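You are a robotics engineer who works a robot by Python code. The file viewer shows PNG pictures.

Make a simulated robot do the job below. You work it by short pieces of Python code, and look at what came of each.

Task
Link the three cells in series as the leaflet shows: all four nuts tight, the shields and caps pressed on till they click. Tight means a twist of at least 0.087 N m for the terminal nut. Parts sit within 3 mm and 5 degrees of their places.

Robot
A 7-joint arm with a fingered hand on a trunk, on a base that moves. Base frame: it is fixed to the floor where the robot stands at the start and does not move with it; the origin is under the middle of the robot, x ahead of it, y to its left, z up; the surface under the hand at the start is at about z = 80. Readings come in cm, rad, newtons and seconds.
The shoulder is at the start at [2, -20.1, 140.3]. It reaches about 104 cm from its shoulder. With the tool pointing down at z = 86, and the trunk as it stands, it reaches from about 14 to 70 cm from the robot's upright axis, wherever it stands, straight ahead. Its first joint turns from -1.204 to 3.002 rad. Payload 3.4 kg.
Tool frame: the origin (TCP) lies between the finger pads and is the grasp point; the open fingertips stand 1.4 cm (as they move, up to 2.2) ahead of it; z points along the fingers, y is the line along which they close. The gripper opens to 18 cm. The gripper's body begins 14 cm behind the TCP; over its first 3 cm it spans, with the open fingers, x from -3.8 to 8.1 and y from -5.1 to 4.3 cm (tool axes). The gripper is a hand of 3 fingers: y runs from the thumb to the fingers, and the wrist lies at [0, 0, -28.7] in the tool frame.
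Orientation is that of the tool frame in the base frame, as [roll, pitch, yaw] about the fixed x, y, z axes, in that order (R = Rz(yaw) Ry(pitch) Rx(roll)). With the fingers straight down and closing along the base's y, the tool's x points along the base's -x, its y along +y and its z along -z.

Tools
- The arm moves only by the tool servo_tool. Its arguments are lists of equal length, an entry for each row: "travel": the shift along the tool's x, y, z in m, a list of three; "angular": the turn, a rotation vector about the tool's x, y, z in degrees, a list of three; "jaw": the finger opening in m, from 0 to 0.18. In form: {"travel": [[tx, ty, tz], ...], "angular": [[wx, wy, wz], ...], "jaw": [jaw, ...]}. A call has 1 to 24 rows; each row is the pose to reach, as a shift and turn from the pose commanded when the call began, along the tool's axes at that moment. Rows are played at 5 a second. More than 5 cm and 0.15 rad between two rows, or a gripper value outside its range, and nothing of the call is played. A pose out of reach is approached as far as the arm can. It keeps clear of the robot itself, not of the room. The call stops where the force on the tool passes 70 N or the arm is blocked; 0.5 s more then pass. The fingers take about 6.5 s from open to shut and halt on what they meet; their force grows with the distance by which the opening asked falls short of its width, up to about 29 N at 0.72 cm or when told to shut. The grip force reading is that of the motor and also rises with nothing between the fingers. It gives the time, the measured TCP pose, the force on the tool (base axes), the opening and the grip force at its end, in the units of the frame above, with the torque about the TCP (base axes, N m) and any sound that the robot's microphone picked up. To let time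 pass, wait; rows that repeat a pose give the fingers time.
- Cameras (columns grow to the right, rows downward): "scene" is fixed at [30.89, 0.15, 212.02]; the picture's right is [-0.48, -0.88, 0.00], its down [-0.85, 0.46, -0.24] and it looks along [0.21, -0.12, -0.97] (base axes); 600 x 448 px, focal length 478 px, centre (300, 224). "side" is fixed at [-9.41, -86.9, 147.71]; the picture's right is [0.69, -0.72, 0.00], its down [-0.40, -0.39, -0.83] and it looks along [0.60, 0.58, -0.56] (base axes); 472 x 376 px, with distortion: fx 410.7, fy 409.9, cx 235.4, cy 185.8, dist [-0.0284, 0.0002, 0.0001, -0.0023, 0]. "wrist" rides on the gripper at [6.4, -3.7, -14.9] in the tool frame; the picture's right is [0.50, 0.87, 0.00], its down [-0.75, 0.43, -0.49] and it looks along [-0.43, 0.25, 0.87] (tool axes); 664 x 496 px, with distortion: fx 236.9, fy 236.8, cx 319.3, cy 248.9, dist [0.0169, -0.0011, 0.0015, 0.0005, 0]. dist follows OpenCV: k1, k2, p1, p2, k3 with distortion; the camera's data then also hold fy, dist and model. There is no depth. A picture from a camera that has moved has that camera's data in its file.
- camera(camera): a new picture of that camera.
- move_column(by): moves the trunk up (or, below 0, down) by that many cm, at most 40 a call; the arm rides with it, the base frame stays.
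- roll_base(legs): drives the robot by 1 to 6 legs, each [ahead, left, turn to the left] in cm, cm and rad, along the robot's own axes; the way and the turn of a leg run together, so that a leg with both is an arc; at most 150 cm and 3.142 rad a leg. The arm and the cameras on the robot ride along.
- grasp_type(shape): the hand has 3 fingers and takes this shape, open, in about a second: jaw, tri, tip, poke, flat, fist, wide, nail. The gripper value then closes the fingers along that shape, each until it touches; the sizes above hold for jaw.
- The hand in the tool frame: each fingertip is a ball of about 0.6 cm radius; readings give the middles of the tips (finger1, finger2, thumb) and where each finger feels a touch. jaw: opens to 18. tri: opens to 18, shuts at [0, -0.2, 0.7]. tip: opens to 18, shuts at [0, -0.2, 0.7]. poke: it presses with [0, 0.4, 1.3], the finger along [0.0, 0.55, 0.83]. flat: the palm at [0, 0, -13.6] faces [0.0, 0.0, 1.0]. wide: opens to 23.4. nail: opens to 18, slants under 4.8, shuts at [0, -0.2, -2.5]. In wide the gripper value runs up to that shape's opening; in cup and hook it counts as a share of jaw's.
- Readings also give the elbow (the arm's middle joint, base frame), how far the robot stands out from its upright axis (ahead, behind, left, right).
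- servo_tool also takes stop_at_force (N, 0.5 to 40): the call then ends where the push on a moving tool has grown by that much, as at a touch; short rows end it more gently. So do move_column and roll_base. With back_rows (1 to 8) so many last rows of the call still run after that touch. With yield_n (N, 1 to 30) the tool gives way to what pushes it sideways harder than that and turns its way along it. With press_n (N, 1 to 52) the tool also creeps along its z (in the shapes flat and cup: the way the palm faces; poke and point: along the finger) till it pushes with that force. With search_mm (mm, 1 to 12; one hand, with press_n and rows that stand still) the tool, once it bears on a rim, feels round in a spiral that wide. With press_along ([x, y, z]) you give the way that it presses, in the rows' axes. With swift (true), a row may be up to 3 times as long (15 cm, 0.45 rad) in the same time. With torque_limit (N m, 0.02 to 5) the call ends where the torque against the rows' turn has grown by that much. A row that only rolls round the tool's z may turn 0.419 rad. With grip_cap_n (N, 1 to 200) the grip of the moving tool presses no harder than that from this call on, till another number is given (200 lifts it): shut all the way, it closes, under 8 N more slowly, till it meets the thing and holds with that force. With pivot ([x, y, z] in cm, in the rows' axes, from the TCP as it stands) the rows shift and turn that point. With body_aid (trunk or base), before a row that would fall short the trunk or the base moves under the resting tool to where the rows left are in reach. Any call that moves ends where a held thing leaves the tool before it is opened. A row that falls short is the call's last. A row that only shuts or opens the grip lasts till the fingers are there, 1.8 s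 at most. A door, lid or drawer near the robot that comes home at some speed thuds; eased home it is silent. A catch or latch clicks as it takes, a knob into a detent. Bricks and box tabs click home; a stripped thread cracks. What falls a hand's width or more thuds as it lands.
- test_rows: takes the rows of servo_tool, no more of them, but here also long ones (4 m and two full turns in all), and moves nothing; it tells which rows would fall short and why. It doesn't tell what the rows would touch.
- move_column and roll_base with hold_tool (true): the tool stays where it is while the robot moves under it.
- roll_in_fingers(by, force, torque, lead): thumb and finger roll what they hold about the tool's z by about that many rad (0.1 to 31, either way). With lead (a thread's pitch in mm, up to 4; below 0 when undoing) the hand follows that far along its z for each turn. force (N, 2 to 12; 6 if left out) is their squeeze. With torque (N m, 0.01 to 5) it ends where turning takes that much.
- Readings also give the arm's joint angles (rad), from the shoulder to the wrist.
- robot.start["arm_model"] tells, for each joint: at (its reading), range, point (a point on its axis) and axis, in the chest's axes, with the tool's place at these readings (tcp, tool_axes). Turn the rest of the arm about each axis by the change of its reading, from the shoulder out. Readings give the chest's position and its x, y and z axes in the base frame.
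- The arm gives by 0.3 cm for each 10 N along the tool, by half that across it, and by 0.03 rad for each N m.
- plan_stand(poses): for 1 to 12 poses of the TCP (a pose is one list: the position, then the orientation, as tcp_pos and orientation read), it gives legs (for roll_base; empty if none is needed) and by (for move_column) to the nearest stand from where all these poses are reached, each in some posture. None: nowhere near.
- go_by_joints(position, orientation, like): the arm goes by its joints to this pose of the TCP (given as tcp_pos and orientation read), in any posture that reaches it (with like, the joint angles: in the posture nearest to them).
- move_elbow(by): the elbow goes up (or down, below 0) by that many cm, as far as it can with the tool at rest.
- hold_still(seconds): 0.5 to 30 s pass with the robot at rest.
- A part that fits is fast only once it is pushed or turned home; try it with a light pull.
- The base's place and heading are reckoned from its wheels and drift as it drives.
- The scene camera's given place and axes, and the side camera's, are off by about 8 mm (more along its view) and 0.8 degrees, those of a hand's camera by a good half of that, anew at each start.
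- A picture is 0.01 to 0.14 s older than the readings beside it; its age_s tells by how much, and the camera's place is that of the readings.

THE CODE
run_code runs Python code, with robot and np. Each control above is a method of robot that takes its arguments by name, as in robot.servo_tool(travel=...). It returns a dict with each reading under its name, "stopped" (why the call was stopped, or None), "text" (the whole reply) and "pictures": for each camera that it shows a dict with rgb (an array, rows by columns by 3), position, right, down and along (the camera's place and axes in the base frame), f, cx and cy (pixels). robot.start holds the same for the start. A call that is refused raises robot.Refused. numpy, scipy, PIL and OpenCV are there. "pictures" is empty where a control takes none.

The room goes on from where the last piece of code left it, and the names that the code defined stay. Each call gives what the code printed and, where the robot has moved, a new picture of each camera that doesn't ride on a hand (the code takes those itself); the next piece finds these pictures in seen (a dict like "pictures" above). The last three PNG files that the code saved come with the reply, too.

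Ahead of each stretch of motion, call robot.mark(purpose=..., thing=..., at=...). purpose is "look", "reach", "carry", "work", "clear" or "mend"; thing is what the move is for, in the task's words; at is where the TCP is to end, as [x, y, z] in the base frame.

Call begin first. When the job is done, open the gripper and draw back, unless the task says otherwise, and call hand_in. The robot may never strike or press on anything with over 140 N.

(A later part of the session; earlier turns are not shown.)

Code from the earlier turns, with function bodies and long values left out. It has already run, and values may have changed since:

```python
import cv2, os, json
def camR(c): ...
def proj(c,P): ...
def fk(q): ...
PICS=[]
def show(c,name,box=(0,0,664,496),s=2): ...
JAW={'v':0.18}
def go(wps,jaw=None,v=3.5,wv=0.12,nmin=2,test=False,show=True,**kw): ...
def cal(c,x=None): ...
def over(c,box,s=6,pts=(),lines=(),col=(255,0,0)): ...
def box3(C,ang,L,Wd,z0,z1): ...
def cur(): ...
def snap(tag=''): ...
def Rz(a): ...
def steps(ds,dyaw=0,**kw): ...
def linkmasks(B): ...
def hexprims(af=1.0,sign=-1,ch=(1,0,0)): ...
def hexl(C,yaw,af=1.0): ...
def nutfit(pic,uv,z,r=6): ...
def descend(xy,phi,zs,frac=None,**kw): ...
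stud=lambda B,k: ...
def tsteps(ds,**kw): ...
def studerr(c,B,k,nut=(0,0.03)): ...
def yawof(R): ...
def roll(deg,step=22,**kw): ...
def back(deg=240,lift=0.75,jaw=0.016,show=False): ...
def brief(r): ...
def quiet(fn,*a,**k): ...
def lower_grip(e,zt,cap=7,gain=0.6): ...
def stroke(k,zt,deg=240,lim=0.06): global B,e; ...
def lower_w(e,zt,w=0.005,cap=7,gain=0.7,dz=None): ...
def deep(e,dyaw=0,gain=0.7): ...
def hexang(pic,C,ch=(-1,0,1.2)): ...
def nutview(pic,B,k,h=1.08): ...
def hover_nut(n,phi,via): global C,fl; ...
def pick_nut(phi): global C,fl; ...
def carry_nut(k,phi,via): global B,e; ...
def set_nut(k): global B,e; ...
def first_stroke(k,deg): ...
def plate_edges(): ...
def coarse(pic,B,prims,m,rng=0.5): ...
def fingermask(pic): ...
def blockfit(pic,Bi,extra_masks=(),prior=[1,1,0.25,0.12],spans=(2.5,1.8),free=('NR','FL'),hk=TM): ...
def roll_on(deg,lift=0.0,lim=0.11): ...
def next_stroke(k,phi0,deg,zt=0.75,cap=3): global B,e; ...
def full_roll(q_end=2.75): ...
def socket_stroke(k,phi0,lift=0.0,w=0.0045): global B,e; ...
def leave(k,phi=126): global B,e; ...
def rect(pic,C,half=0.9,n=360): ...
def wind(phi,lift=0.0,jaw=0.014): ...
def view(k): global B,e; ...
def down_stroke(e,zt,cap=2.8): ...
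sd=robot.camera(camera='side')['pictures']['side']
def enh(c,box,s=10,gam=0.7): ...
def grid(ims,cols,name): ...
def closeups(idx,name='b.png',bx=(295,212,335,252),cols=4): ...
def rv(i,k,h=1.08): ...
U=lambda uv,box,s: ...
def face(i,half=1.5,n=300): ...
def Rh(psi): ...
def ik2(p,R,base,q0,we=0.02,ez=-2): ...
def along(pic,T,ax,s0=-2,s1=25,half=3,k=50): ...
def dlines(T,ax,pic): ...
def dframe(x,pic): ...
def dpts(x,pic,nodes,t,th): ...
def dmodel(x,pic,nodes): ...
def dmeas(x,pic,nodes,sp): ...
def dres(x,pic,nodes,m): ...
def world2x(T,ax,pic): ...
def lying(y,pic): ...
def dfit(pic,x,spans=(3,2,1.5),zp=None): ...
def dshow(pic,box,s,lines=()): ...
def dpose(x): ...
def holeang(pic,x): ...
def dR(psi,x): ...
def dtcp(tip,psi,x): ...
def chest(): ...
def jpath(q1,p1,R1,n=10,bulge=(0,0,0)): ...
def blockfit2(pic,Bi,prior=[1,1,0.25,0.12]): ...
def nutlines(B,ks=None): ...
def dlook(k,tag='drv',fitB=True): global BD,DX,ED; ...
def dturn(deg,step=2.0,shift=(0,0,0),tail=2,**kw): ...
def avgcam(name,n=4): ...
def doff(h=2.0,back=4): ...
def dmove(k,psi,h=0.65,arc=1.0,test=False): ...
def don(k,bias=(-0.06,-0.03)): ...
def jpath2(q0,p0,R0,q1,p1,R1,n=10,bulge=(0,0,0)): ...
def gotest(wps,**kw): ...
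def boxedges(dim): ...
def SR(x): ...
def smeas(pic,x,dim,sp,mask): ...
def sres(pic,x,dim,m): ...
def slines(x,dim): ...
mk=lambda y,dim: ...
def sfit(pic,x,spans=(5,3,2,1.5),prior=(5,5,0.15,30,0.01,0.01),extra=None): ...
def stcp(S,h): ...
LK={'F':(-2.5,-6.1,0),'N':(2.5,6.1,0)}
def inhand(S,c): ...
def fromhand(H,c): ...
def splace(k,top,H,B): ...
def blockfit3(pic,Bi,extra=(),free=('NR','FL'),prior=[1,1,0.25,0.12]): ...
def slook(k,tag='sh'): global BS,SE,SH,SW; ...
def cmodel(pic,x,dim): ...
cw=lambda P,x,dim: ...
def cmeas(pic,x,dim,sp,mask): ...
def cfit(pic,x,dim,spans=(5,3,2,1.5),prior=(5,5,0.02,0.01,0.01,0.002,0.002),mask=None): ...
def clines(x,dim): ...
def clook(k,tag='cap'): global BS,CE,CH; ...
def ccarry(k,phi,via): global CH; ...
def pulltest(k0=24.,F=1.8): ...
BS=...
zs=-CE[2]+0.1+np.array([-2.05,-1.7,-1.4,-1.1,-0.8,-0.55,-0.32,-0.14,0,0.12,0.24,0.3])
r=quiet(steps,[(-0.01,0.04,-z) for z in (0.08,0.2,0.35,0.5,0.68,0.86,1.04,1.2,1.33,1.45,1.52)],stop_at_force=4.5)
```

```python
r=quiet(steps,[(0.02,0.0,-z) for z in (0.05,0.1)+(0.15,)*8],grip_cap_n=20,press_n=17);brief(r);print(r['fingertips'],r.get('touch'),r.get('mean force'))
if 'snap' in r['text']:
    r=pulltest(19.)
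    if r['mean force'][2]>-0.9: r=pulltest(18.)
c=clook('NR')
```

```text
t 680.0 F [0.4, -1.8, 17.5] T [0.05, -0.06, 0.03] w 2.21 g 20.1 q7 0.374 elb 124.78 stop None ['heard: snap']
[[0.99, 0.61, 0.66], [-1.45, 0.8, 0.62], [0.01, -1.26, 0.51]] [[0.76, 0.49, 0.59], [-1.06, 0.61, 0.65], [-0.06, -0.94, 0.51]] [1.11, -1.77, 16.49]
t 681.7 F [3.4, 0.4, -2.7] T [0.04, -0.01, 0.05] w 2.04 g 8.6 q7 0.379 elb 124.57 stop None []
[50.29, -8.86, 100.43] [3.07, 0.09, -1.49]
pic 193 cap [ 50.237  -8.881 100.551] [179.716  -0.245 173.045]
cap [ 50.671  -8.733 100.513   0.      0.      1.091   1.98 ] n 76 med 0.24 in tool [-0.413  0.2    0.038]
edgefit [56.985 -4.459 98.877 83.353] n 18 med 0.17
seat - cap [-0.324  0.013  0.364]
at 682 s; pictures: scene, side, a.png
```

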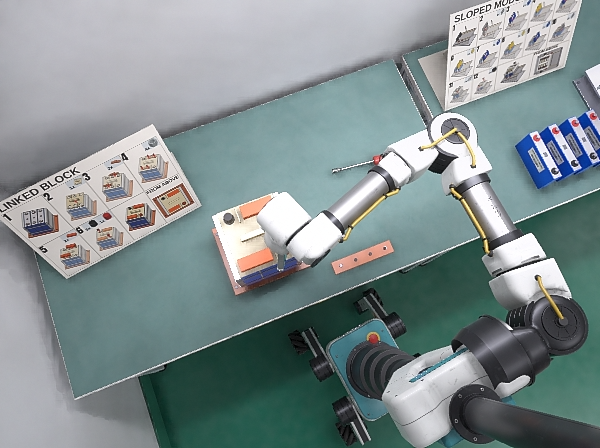

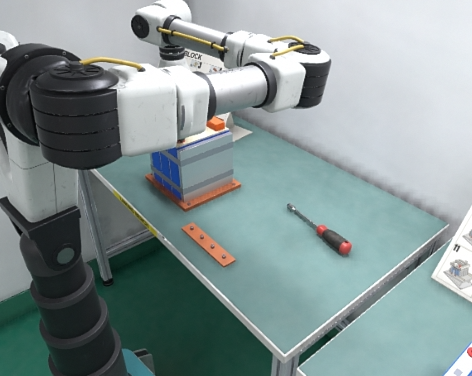

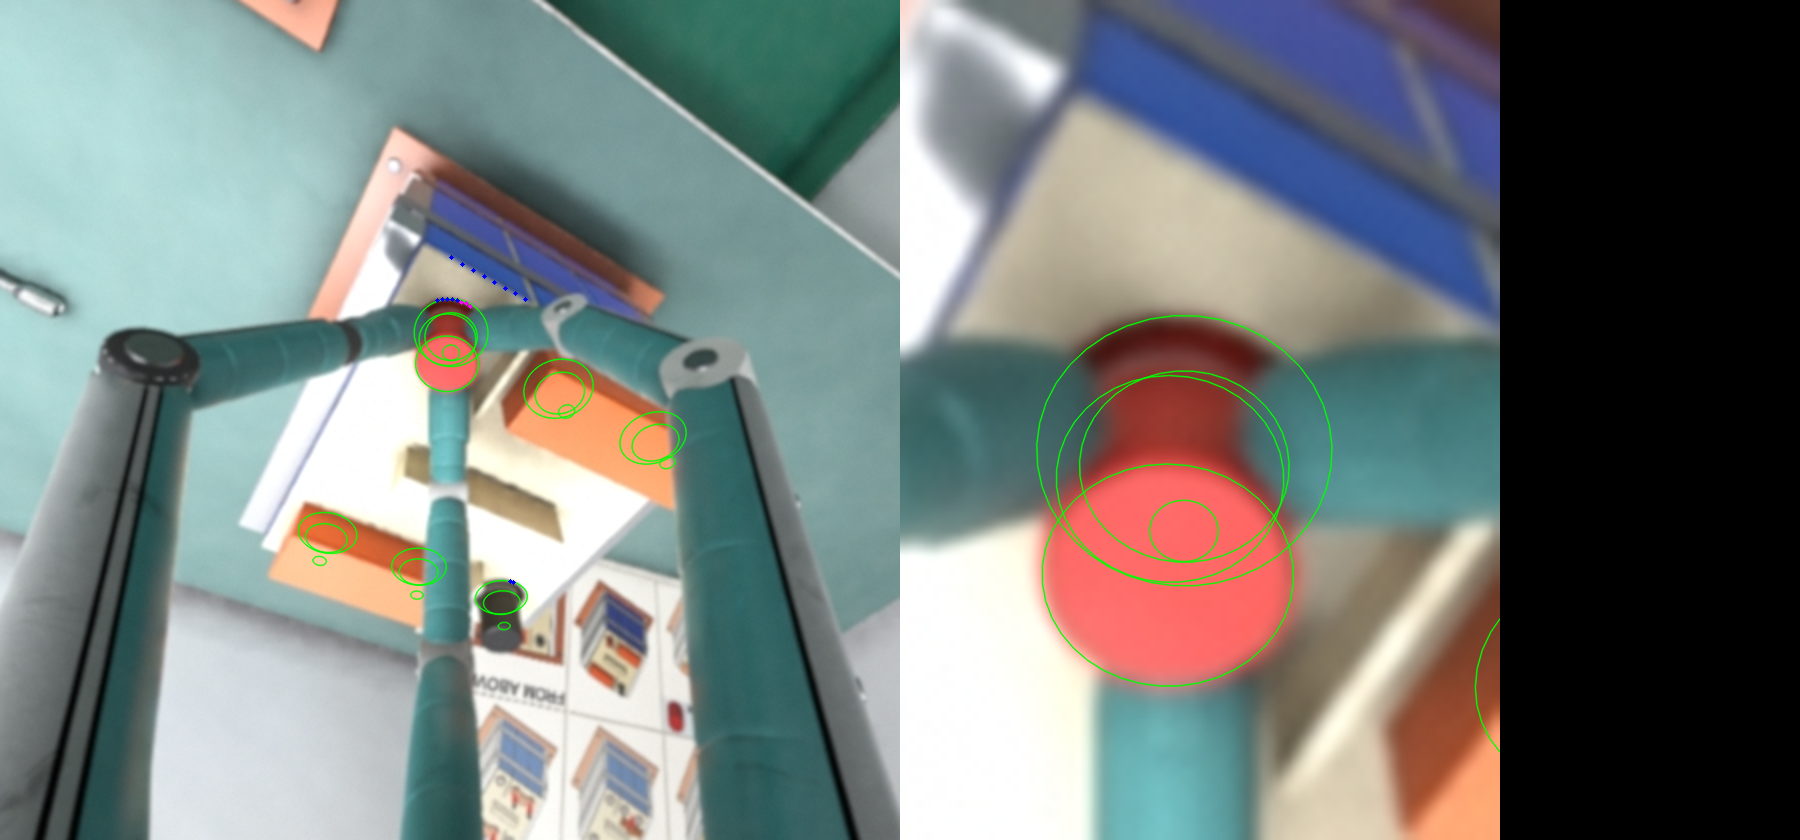

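```python
p,R=cur();robot.mark(purpose='clear',thing='red cap',at=[50,-30,112])
JAW['v']=0.034;r=quiet(steps,[(0.15,0.02,-0.08)]*3);brief(r);print(r.get('touch'))
ca=snap('caprel')
if not r.get('touch') or not any(r['touch']):
    r=quiet(steps,[(0,0,z) for z in (0.6,1.8,3.5)]);brief(r);cb=snap('capup')
    wps=[(p+[0,-4,6.5],170),((50,-30,112),160)]
    if gotest(wps): r=go(wps,jaw=0.06,show=False);brief(r)
    cf=snap('final');show(cb,'a.png',(130,100,520,460),3);show(cf,'b.png')
    s2=avgcam('scene',3);sa=avgcam('side',3);grid([enh(s2,(200,180,320,300),6,1.0),enh(sa,(135,100,255,220),6,1.0)],2,'c.png')
```

```text
t 682.9 F [-1.4, 0.2, 0.9] T [-0.01, -0.01, 0.0] w 3.56 g 0.2 q7 0.375 elb 124.57 stop None []
None
pic 194 caprel [ 50.264  -8.834 100.5  ] [179.859  -0.264 172.904]
t 684.0 F [-0.1, -0.7, -0.2] T [-0.02, -0.02, 0.01] w 3.62 g 0.1 q7 0.38 elb 126.66 stop None []
pic 195 capup [ 50.322  -8.752 104.015] [179.773  -0.266 172.989]
9 every row is in reach
t 686.3 F [0.1, 0.4, -0.1] T [0.01, 0.03, -0.05] w 6.09 g 0.1 q7 0.377 elb 133.81 stop None []
pic 196 final [ 50.114 -29.841 112.171] [-179.852   -0.084  160.075]
at 686 s; pictures: scene, side, a.png, b.png, c.png
```

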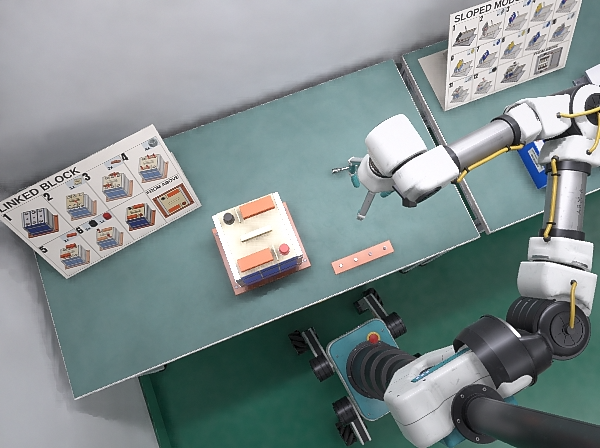

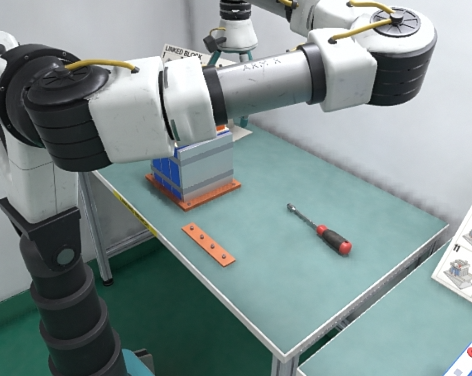

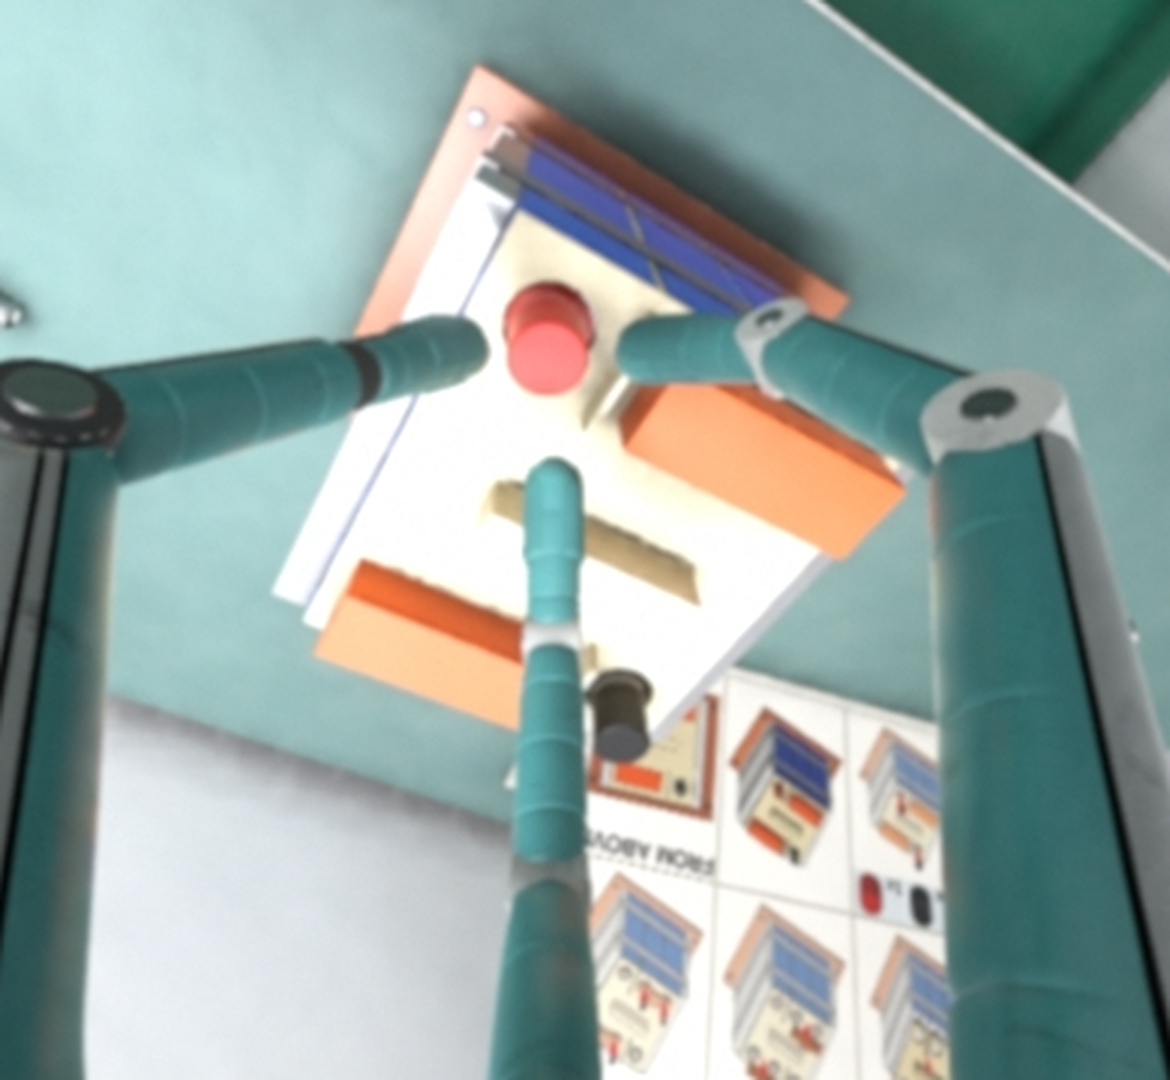

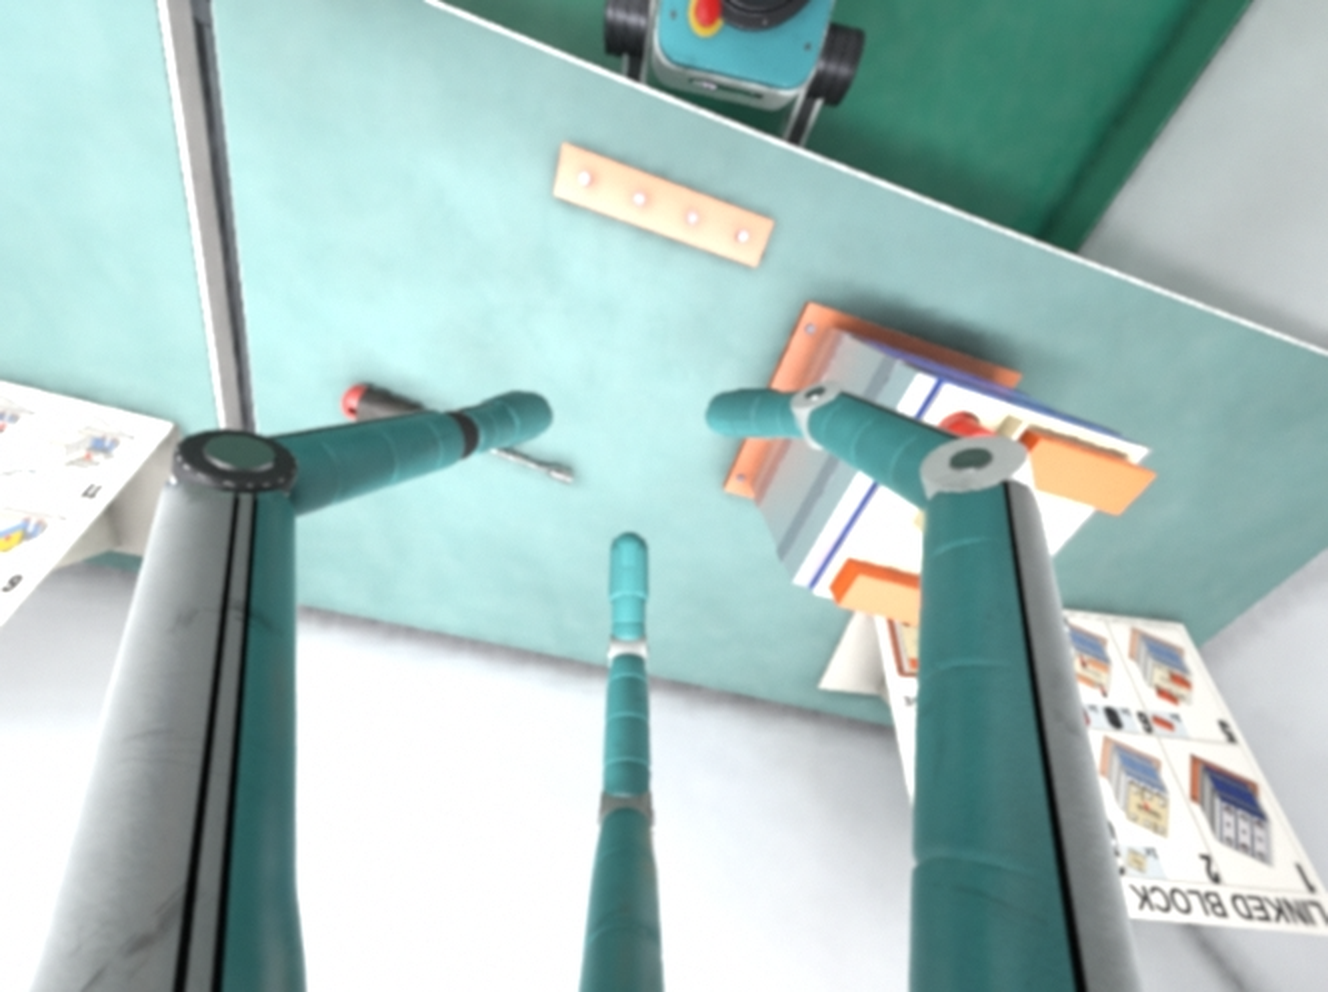

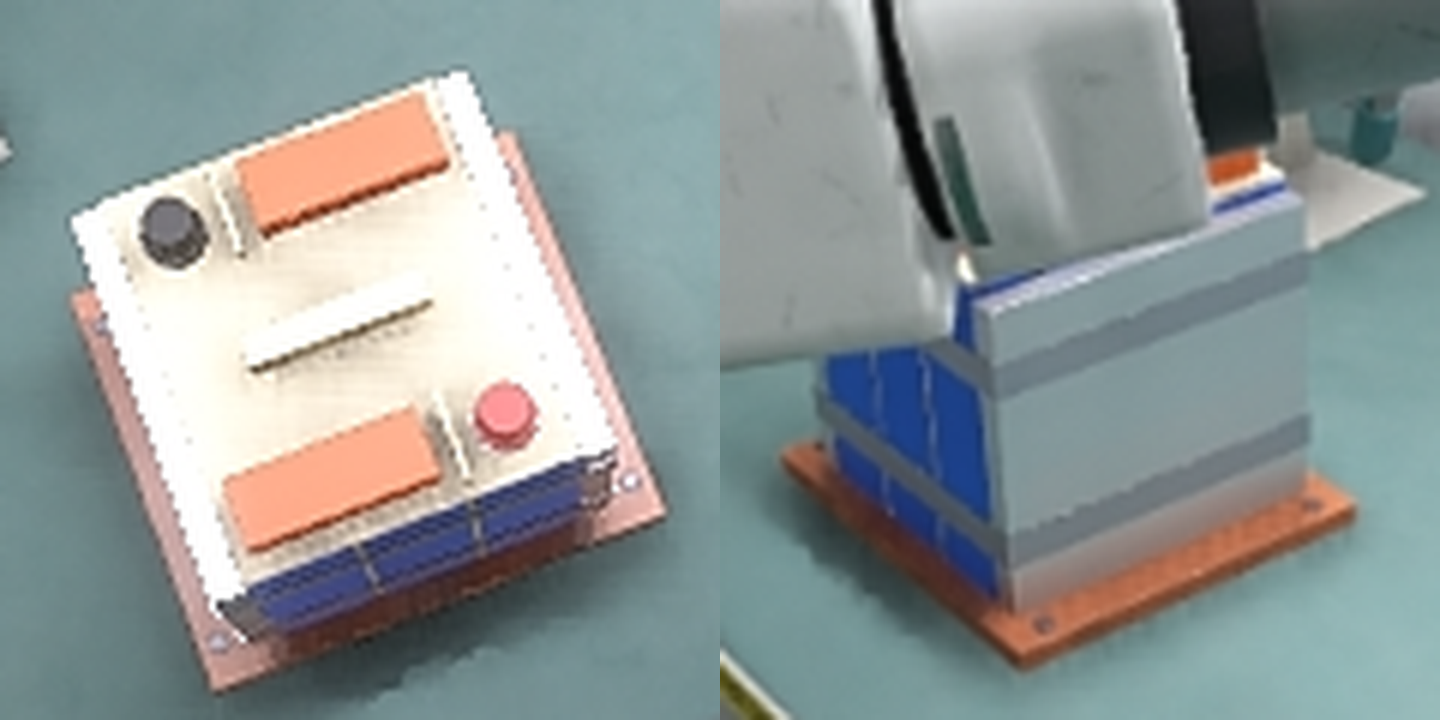

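```python
cb=PICS[195];CAPPED=['FL','NR']
Bq=blockfit3(cb,np.array([57.1,-4.55,98.68,83.35]),[box3(stud(BS,j),0,2.1,2.1,98.6,100.8) for j in CAPPED])
for k in 'FN':
    sf=quiet(sfit,cb,np.r_[Bq[:3]+Rz(Bq[3])@LK[k]+[0,0,1.8],Bq[3],0,0],prior=(2,2,0.3,10,1,1));print('shield',k,Rz(Bq[3]).T@(sf[:3]-Bq[:3])-LK[k],'yaw',round(sf[3]-Bq[3],1),'tilt',sf[4:])
cl=[]
for k in CAPPED: cl+=clines(np.r_[stud(Bq,k)+[0,0,2.1],0,0],np.array([1.09,2.08]))
grid([over(cb,(285,180,345,240),10,(),cl,(0,255,0)),over(cb,(307,305,367,365),10,(),cl,(0,255,0))],2,'a.png')
ims=[]
for i in (126,196,176,177,186,187,173,167,171):
    c_=PICS[i];cc=cal(c_);Q=(np.array([62,-54,82])-cc['position'])@camR(cc)
    if Q[2]<3: continue
    u,v=np.round(proj(cc,[62,-54,82])[0]).astype(int)
    if 10<u<654 and 10<v<486:
        im=enh(c_,(u-30,v-30,u+30,v+30),6,0.8);cv2.putText(im,'%d %d %d'%(i,u-30,v-30),(5,20),0,0.7,(255,0,0),2);ims.append(im)
grid(ims,4,'b.png');grid([enh(sd,(280,195,360,265),8,0.8),enh(sa,(280,195,360,265),8,0.8)],2,'c.png')
```

```text
edgefit [57.046 -4.607 98.756 83.347] n 33 med 0.11
shield F [-0.121  0.267  2.043] yaw 0.6 tilt [ 0.344 -0.518]
shield N [ 0.071 -0.111  1.635] yaw 0.3 tilt [ 1.862 -0.59 ]
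at 686 s; pictures: a.png, b.png, c.png
```

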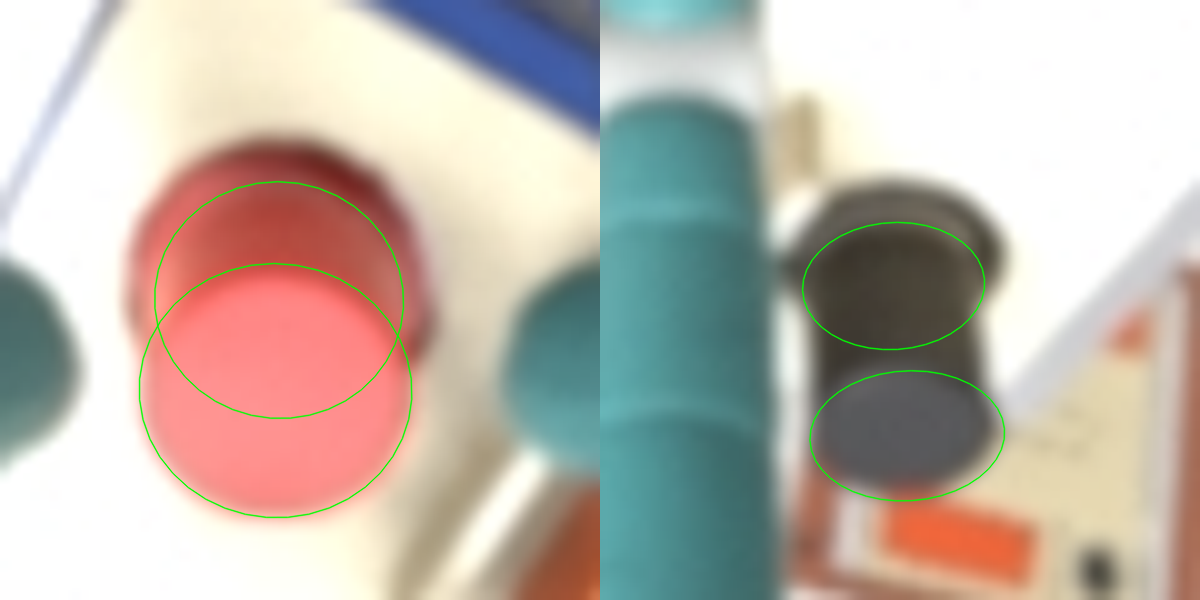

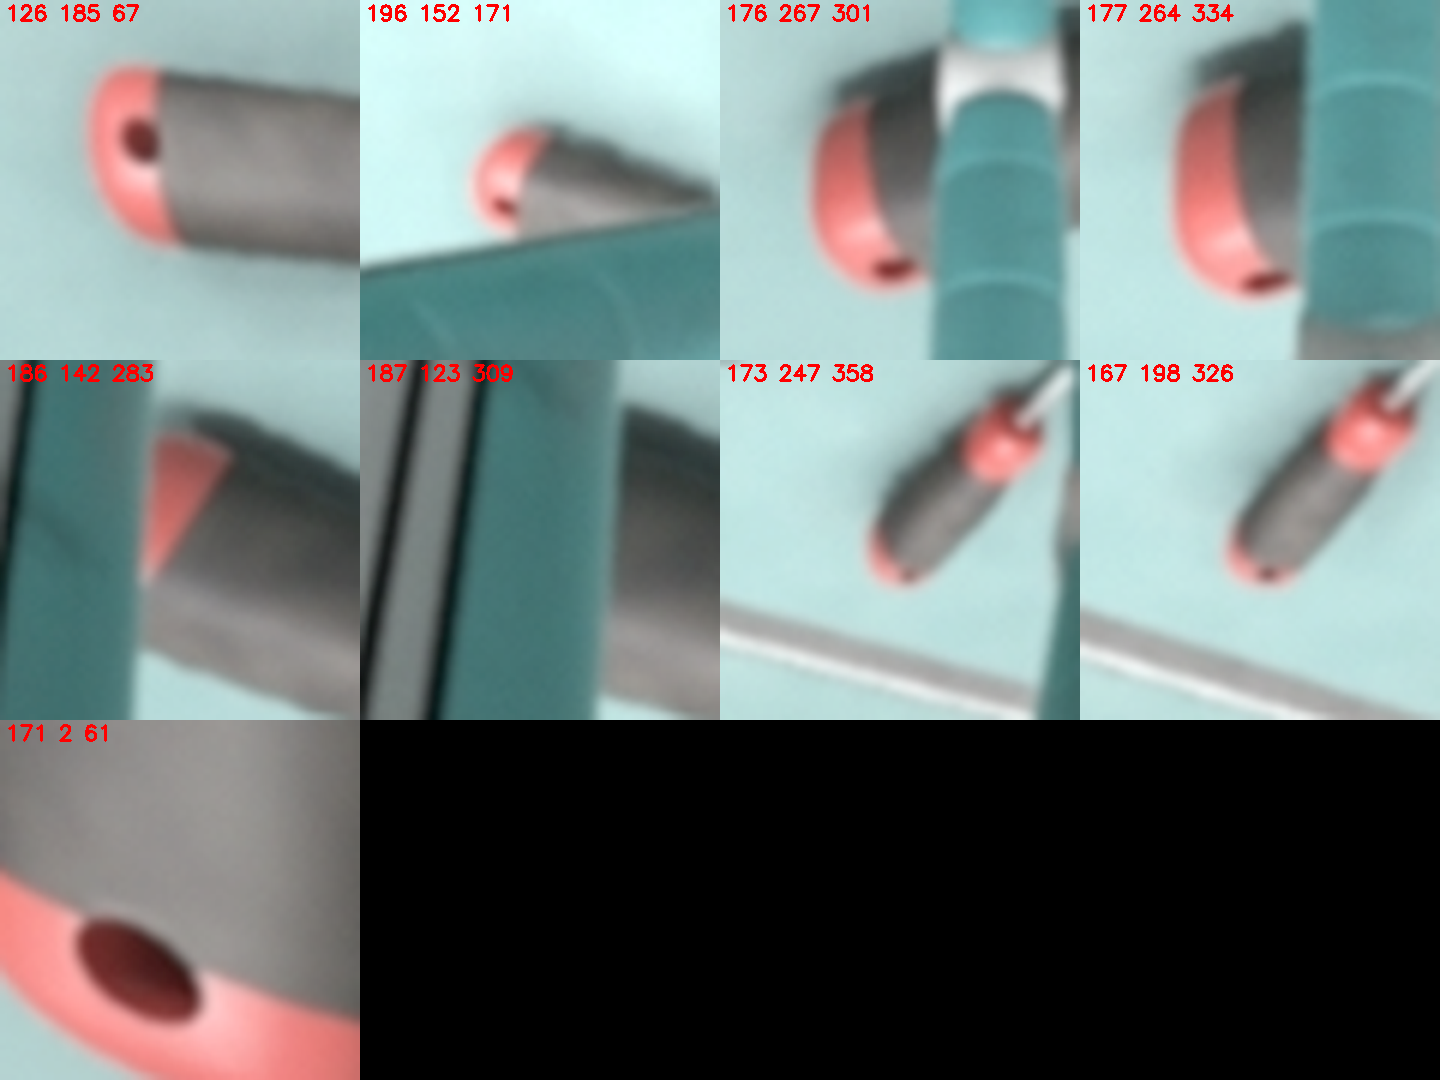

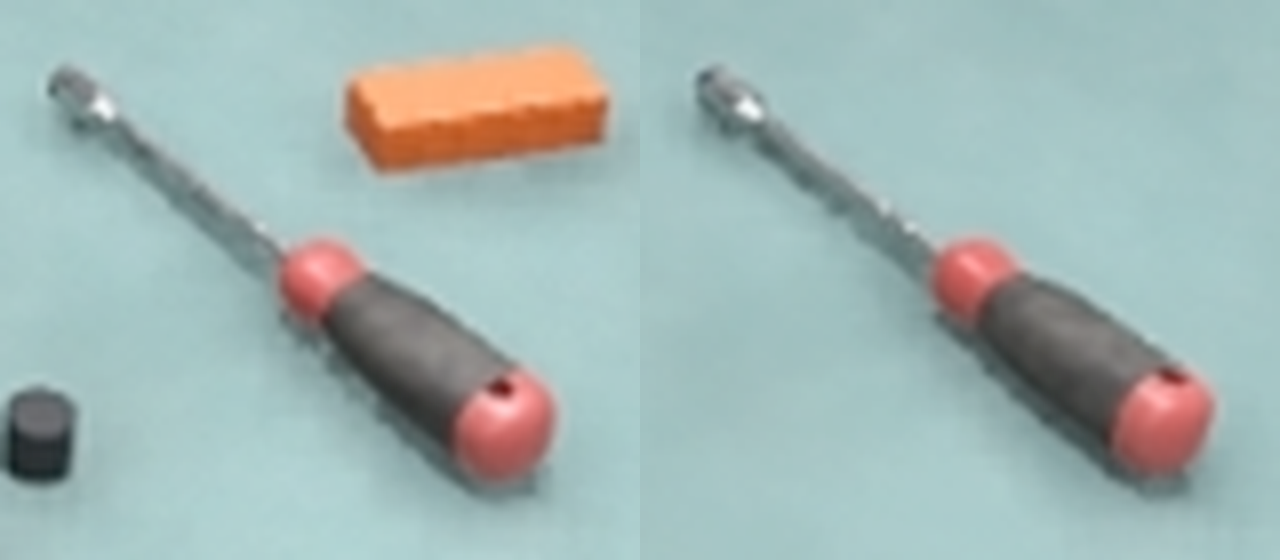

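```python
from PIL import Image
for c in ["scene","side","wrist"]:
    r = robot.camera(camera=c)
    im = Image.fromarray(r["pictures"][c]["rgb"])
    im = im.resize((im.width*2, im.height*2), Image.LANCZOS)
    im.save(f"final_{c}.png")
print(r["text"])
```

```text
taken
at 686 s; pictures: final_scene.png, final_side.png, final_wrist.png
```

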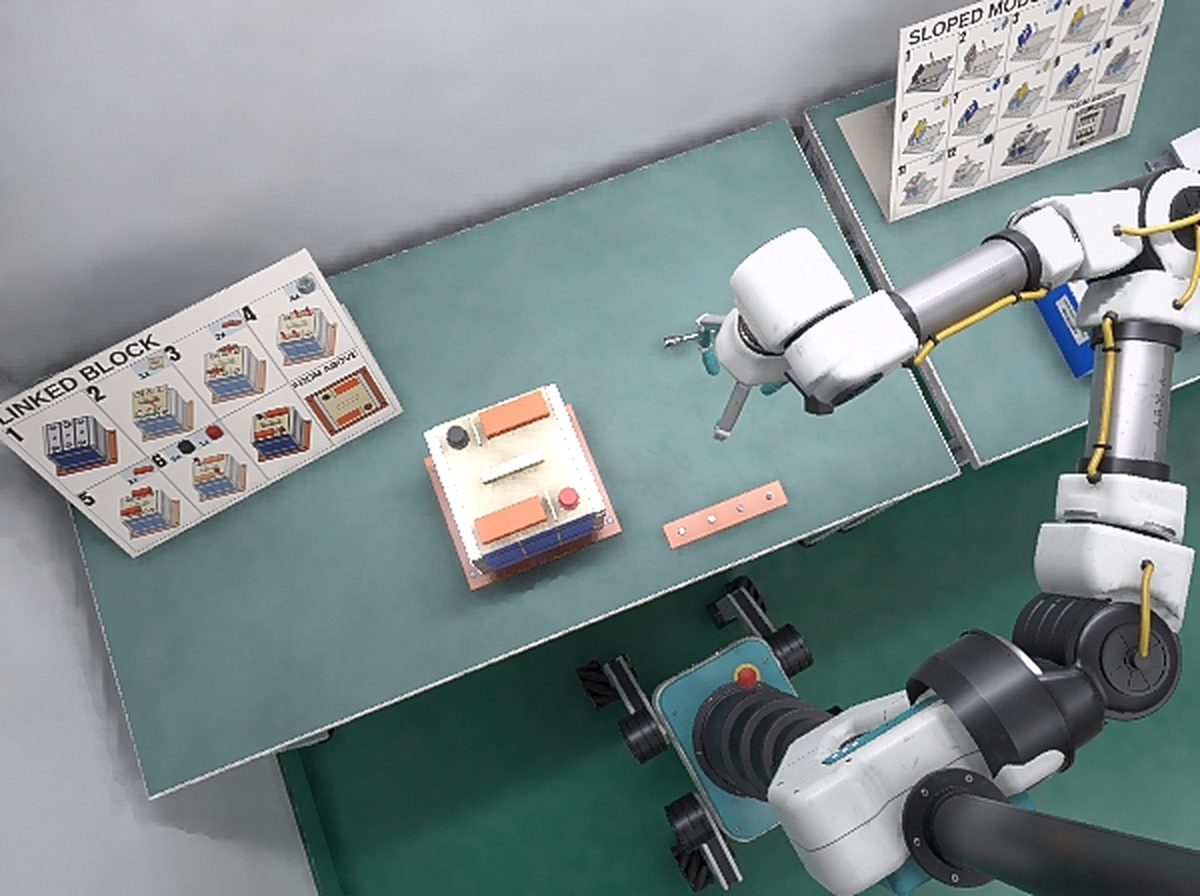

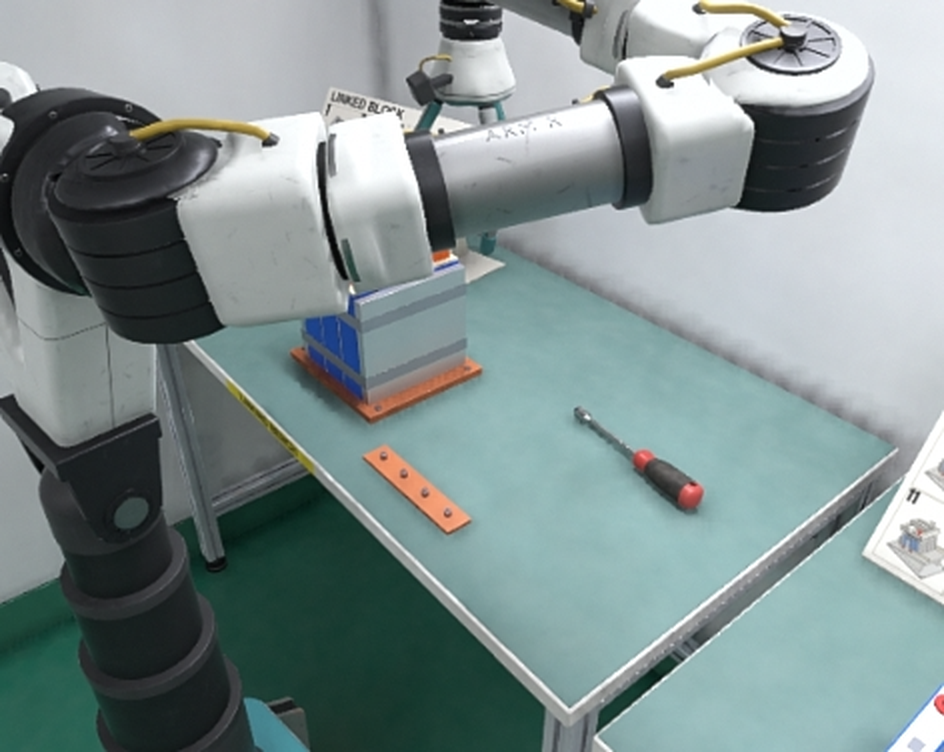

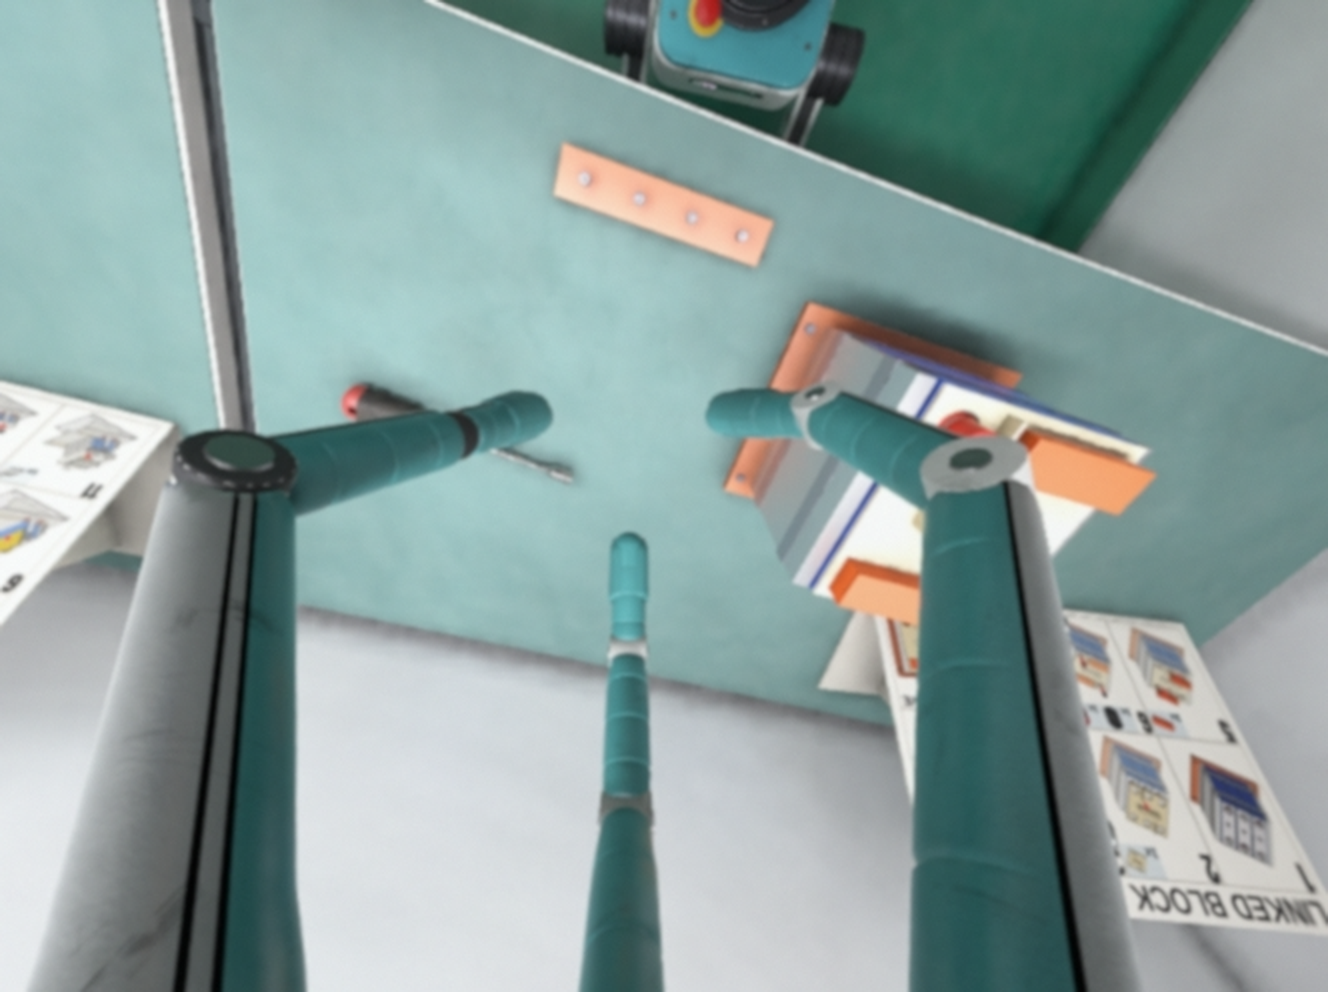

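Request:
hand_in()

```text
Handed in.
```

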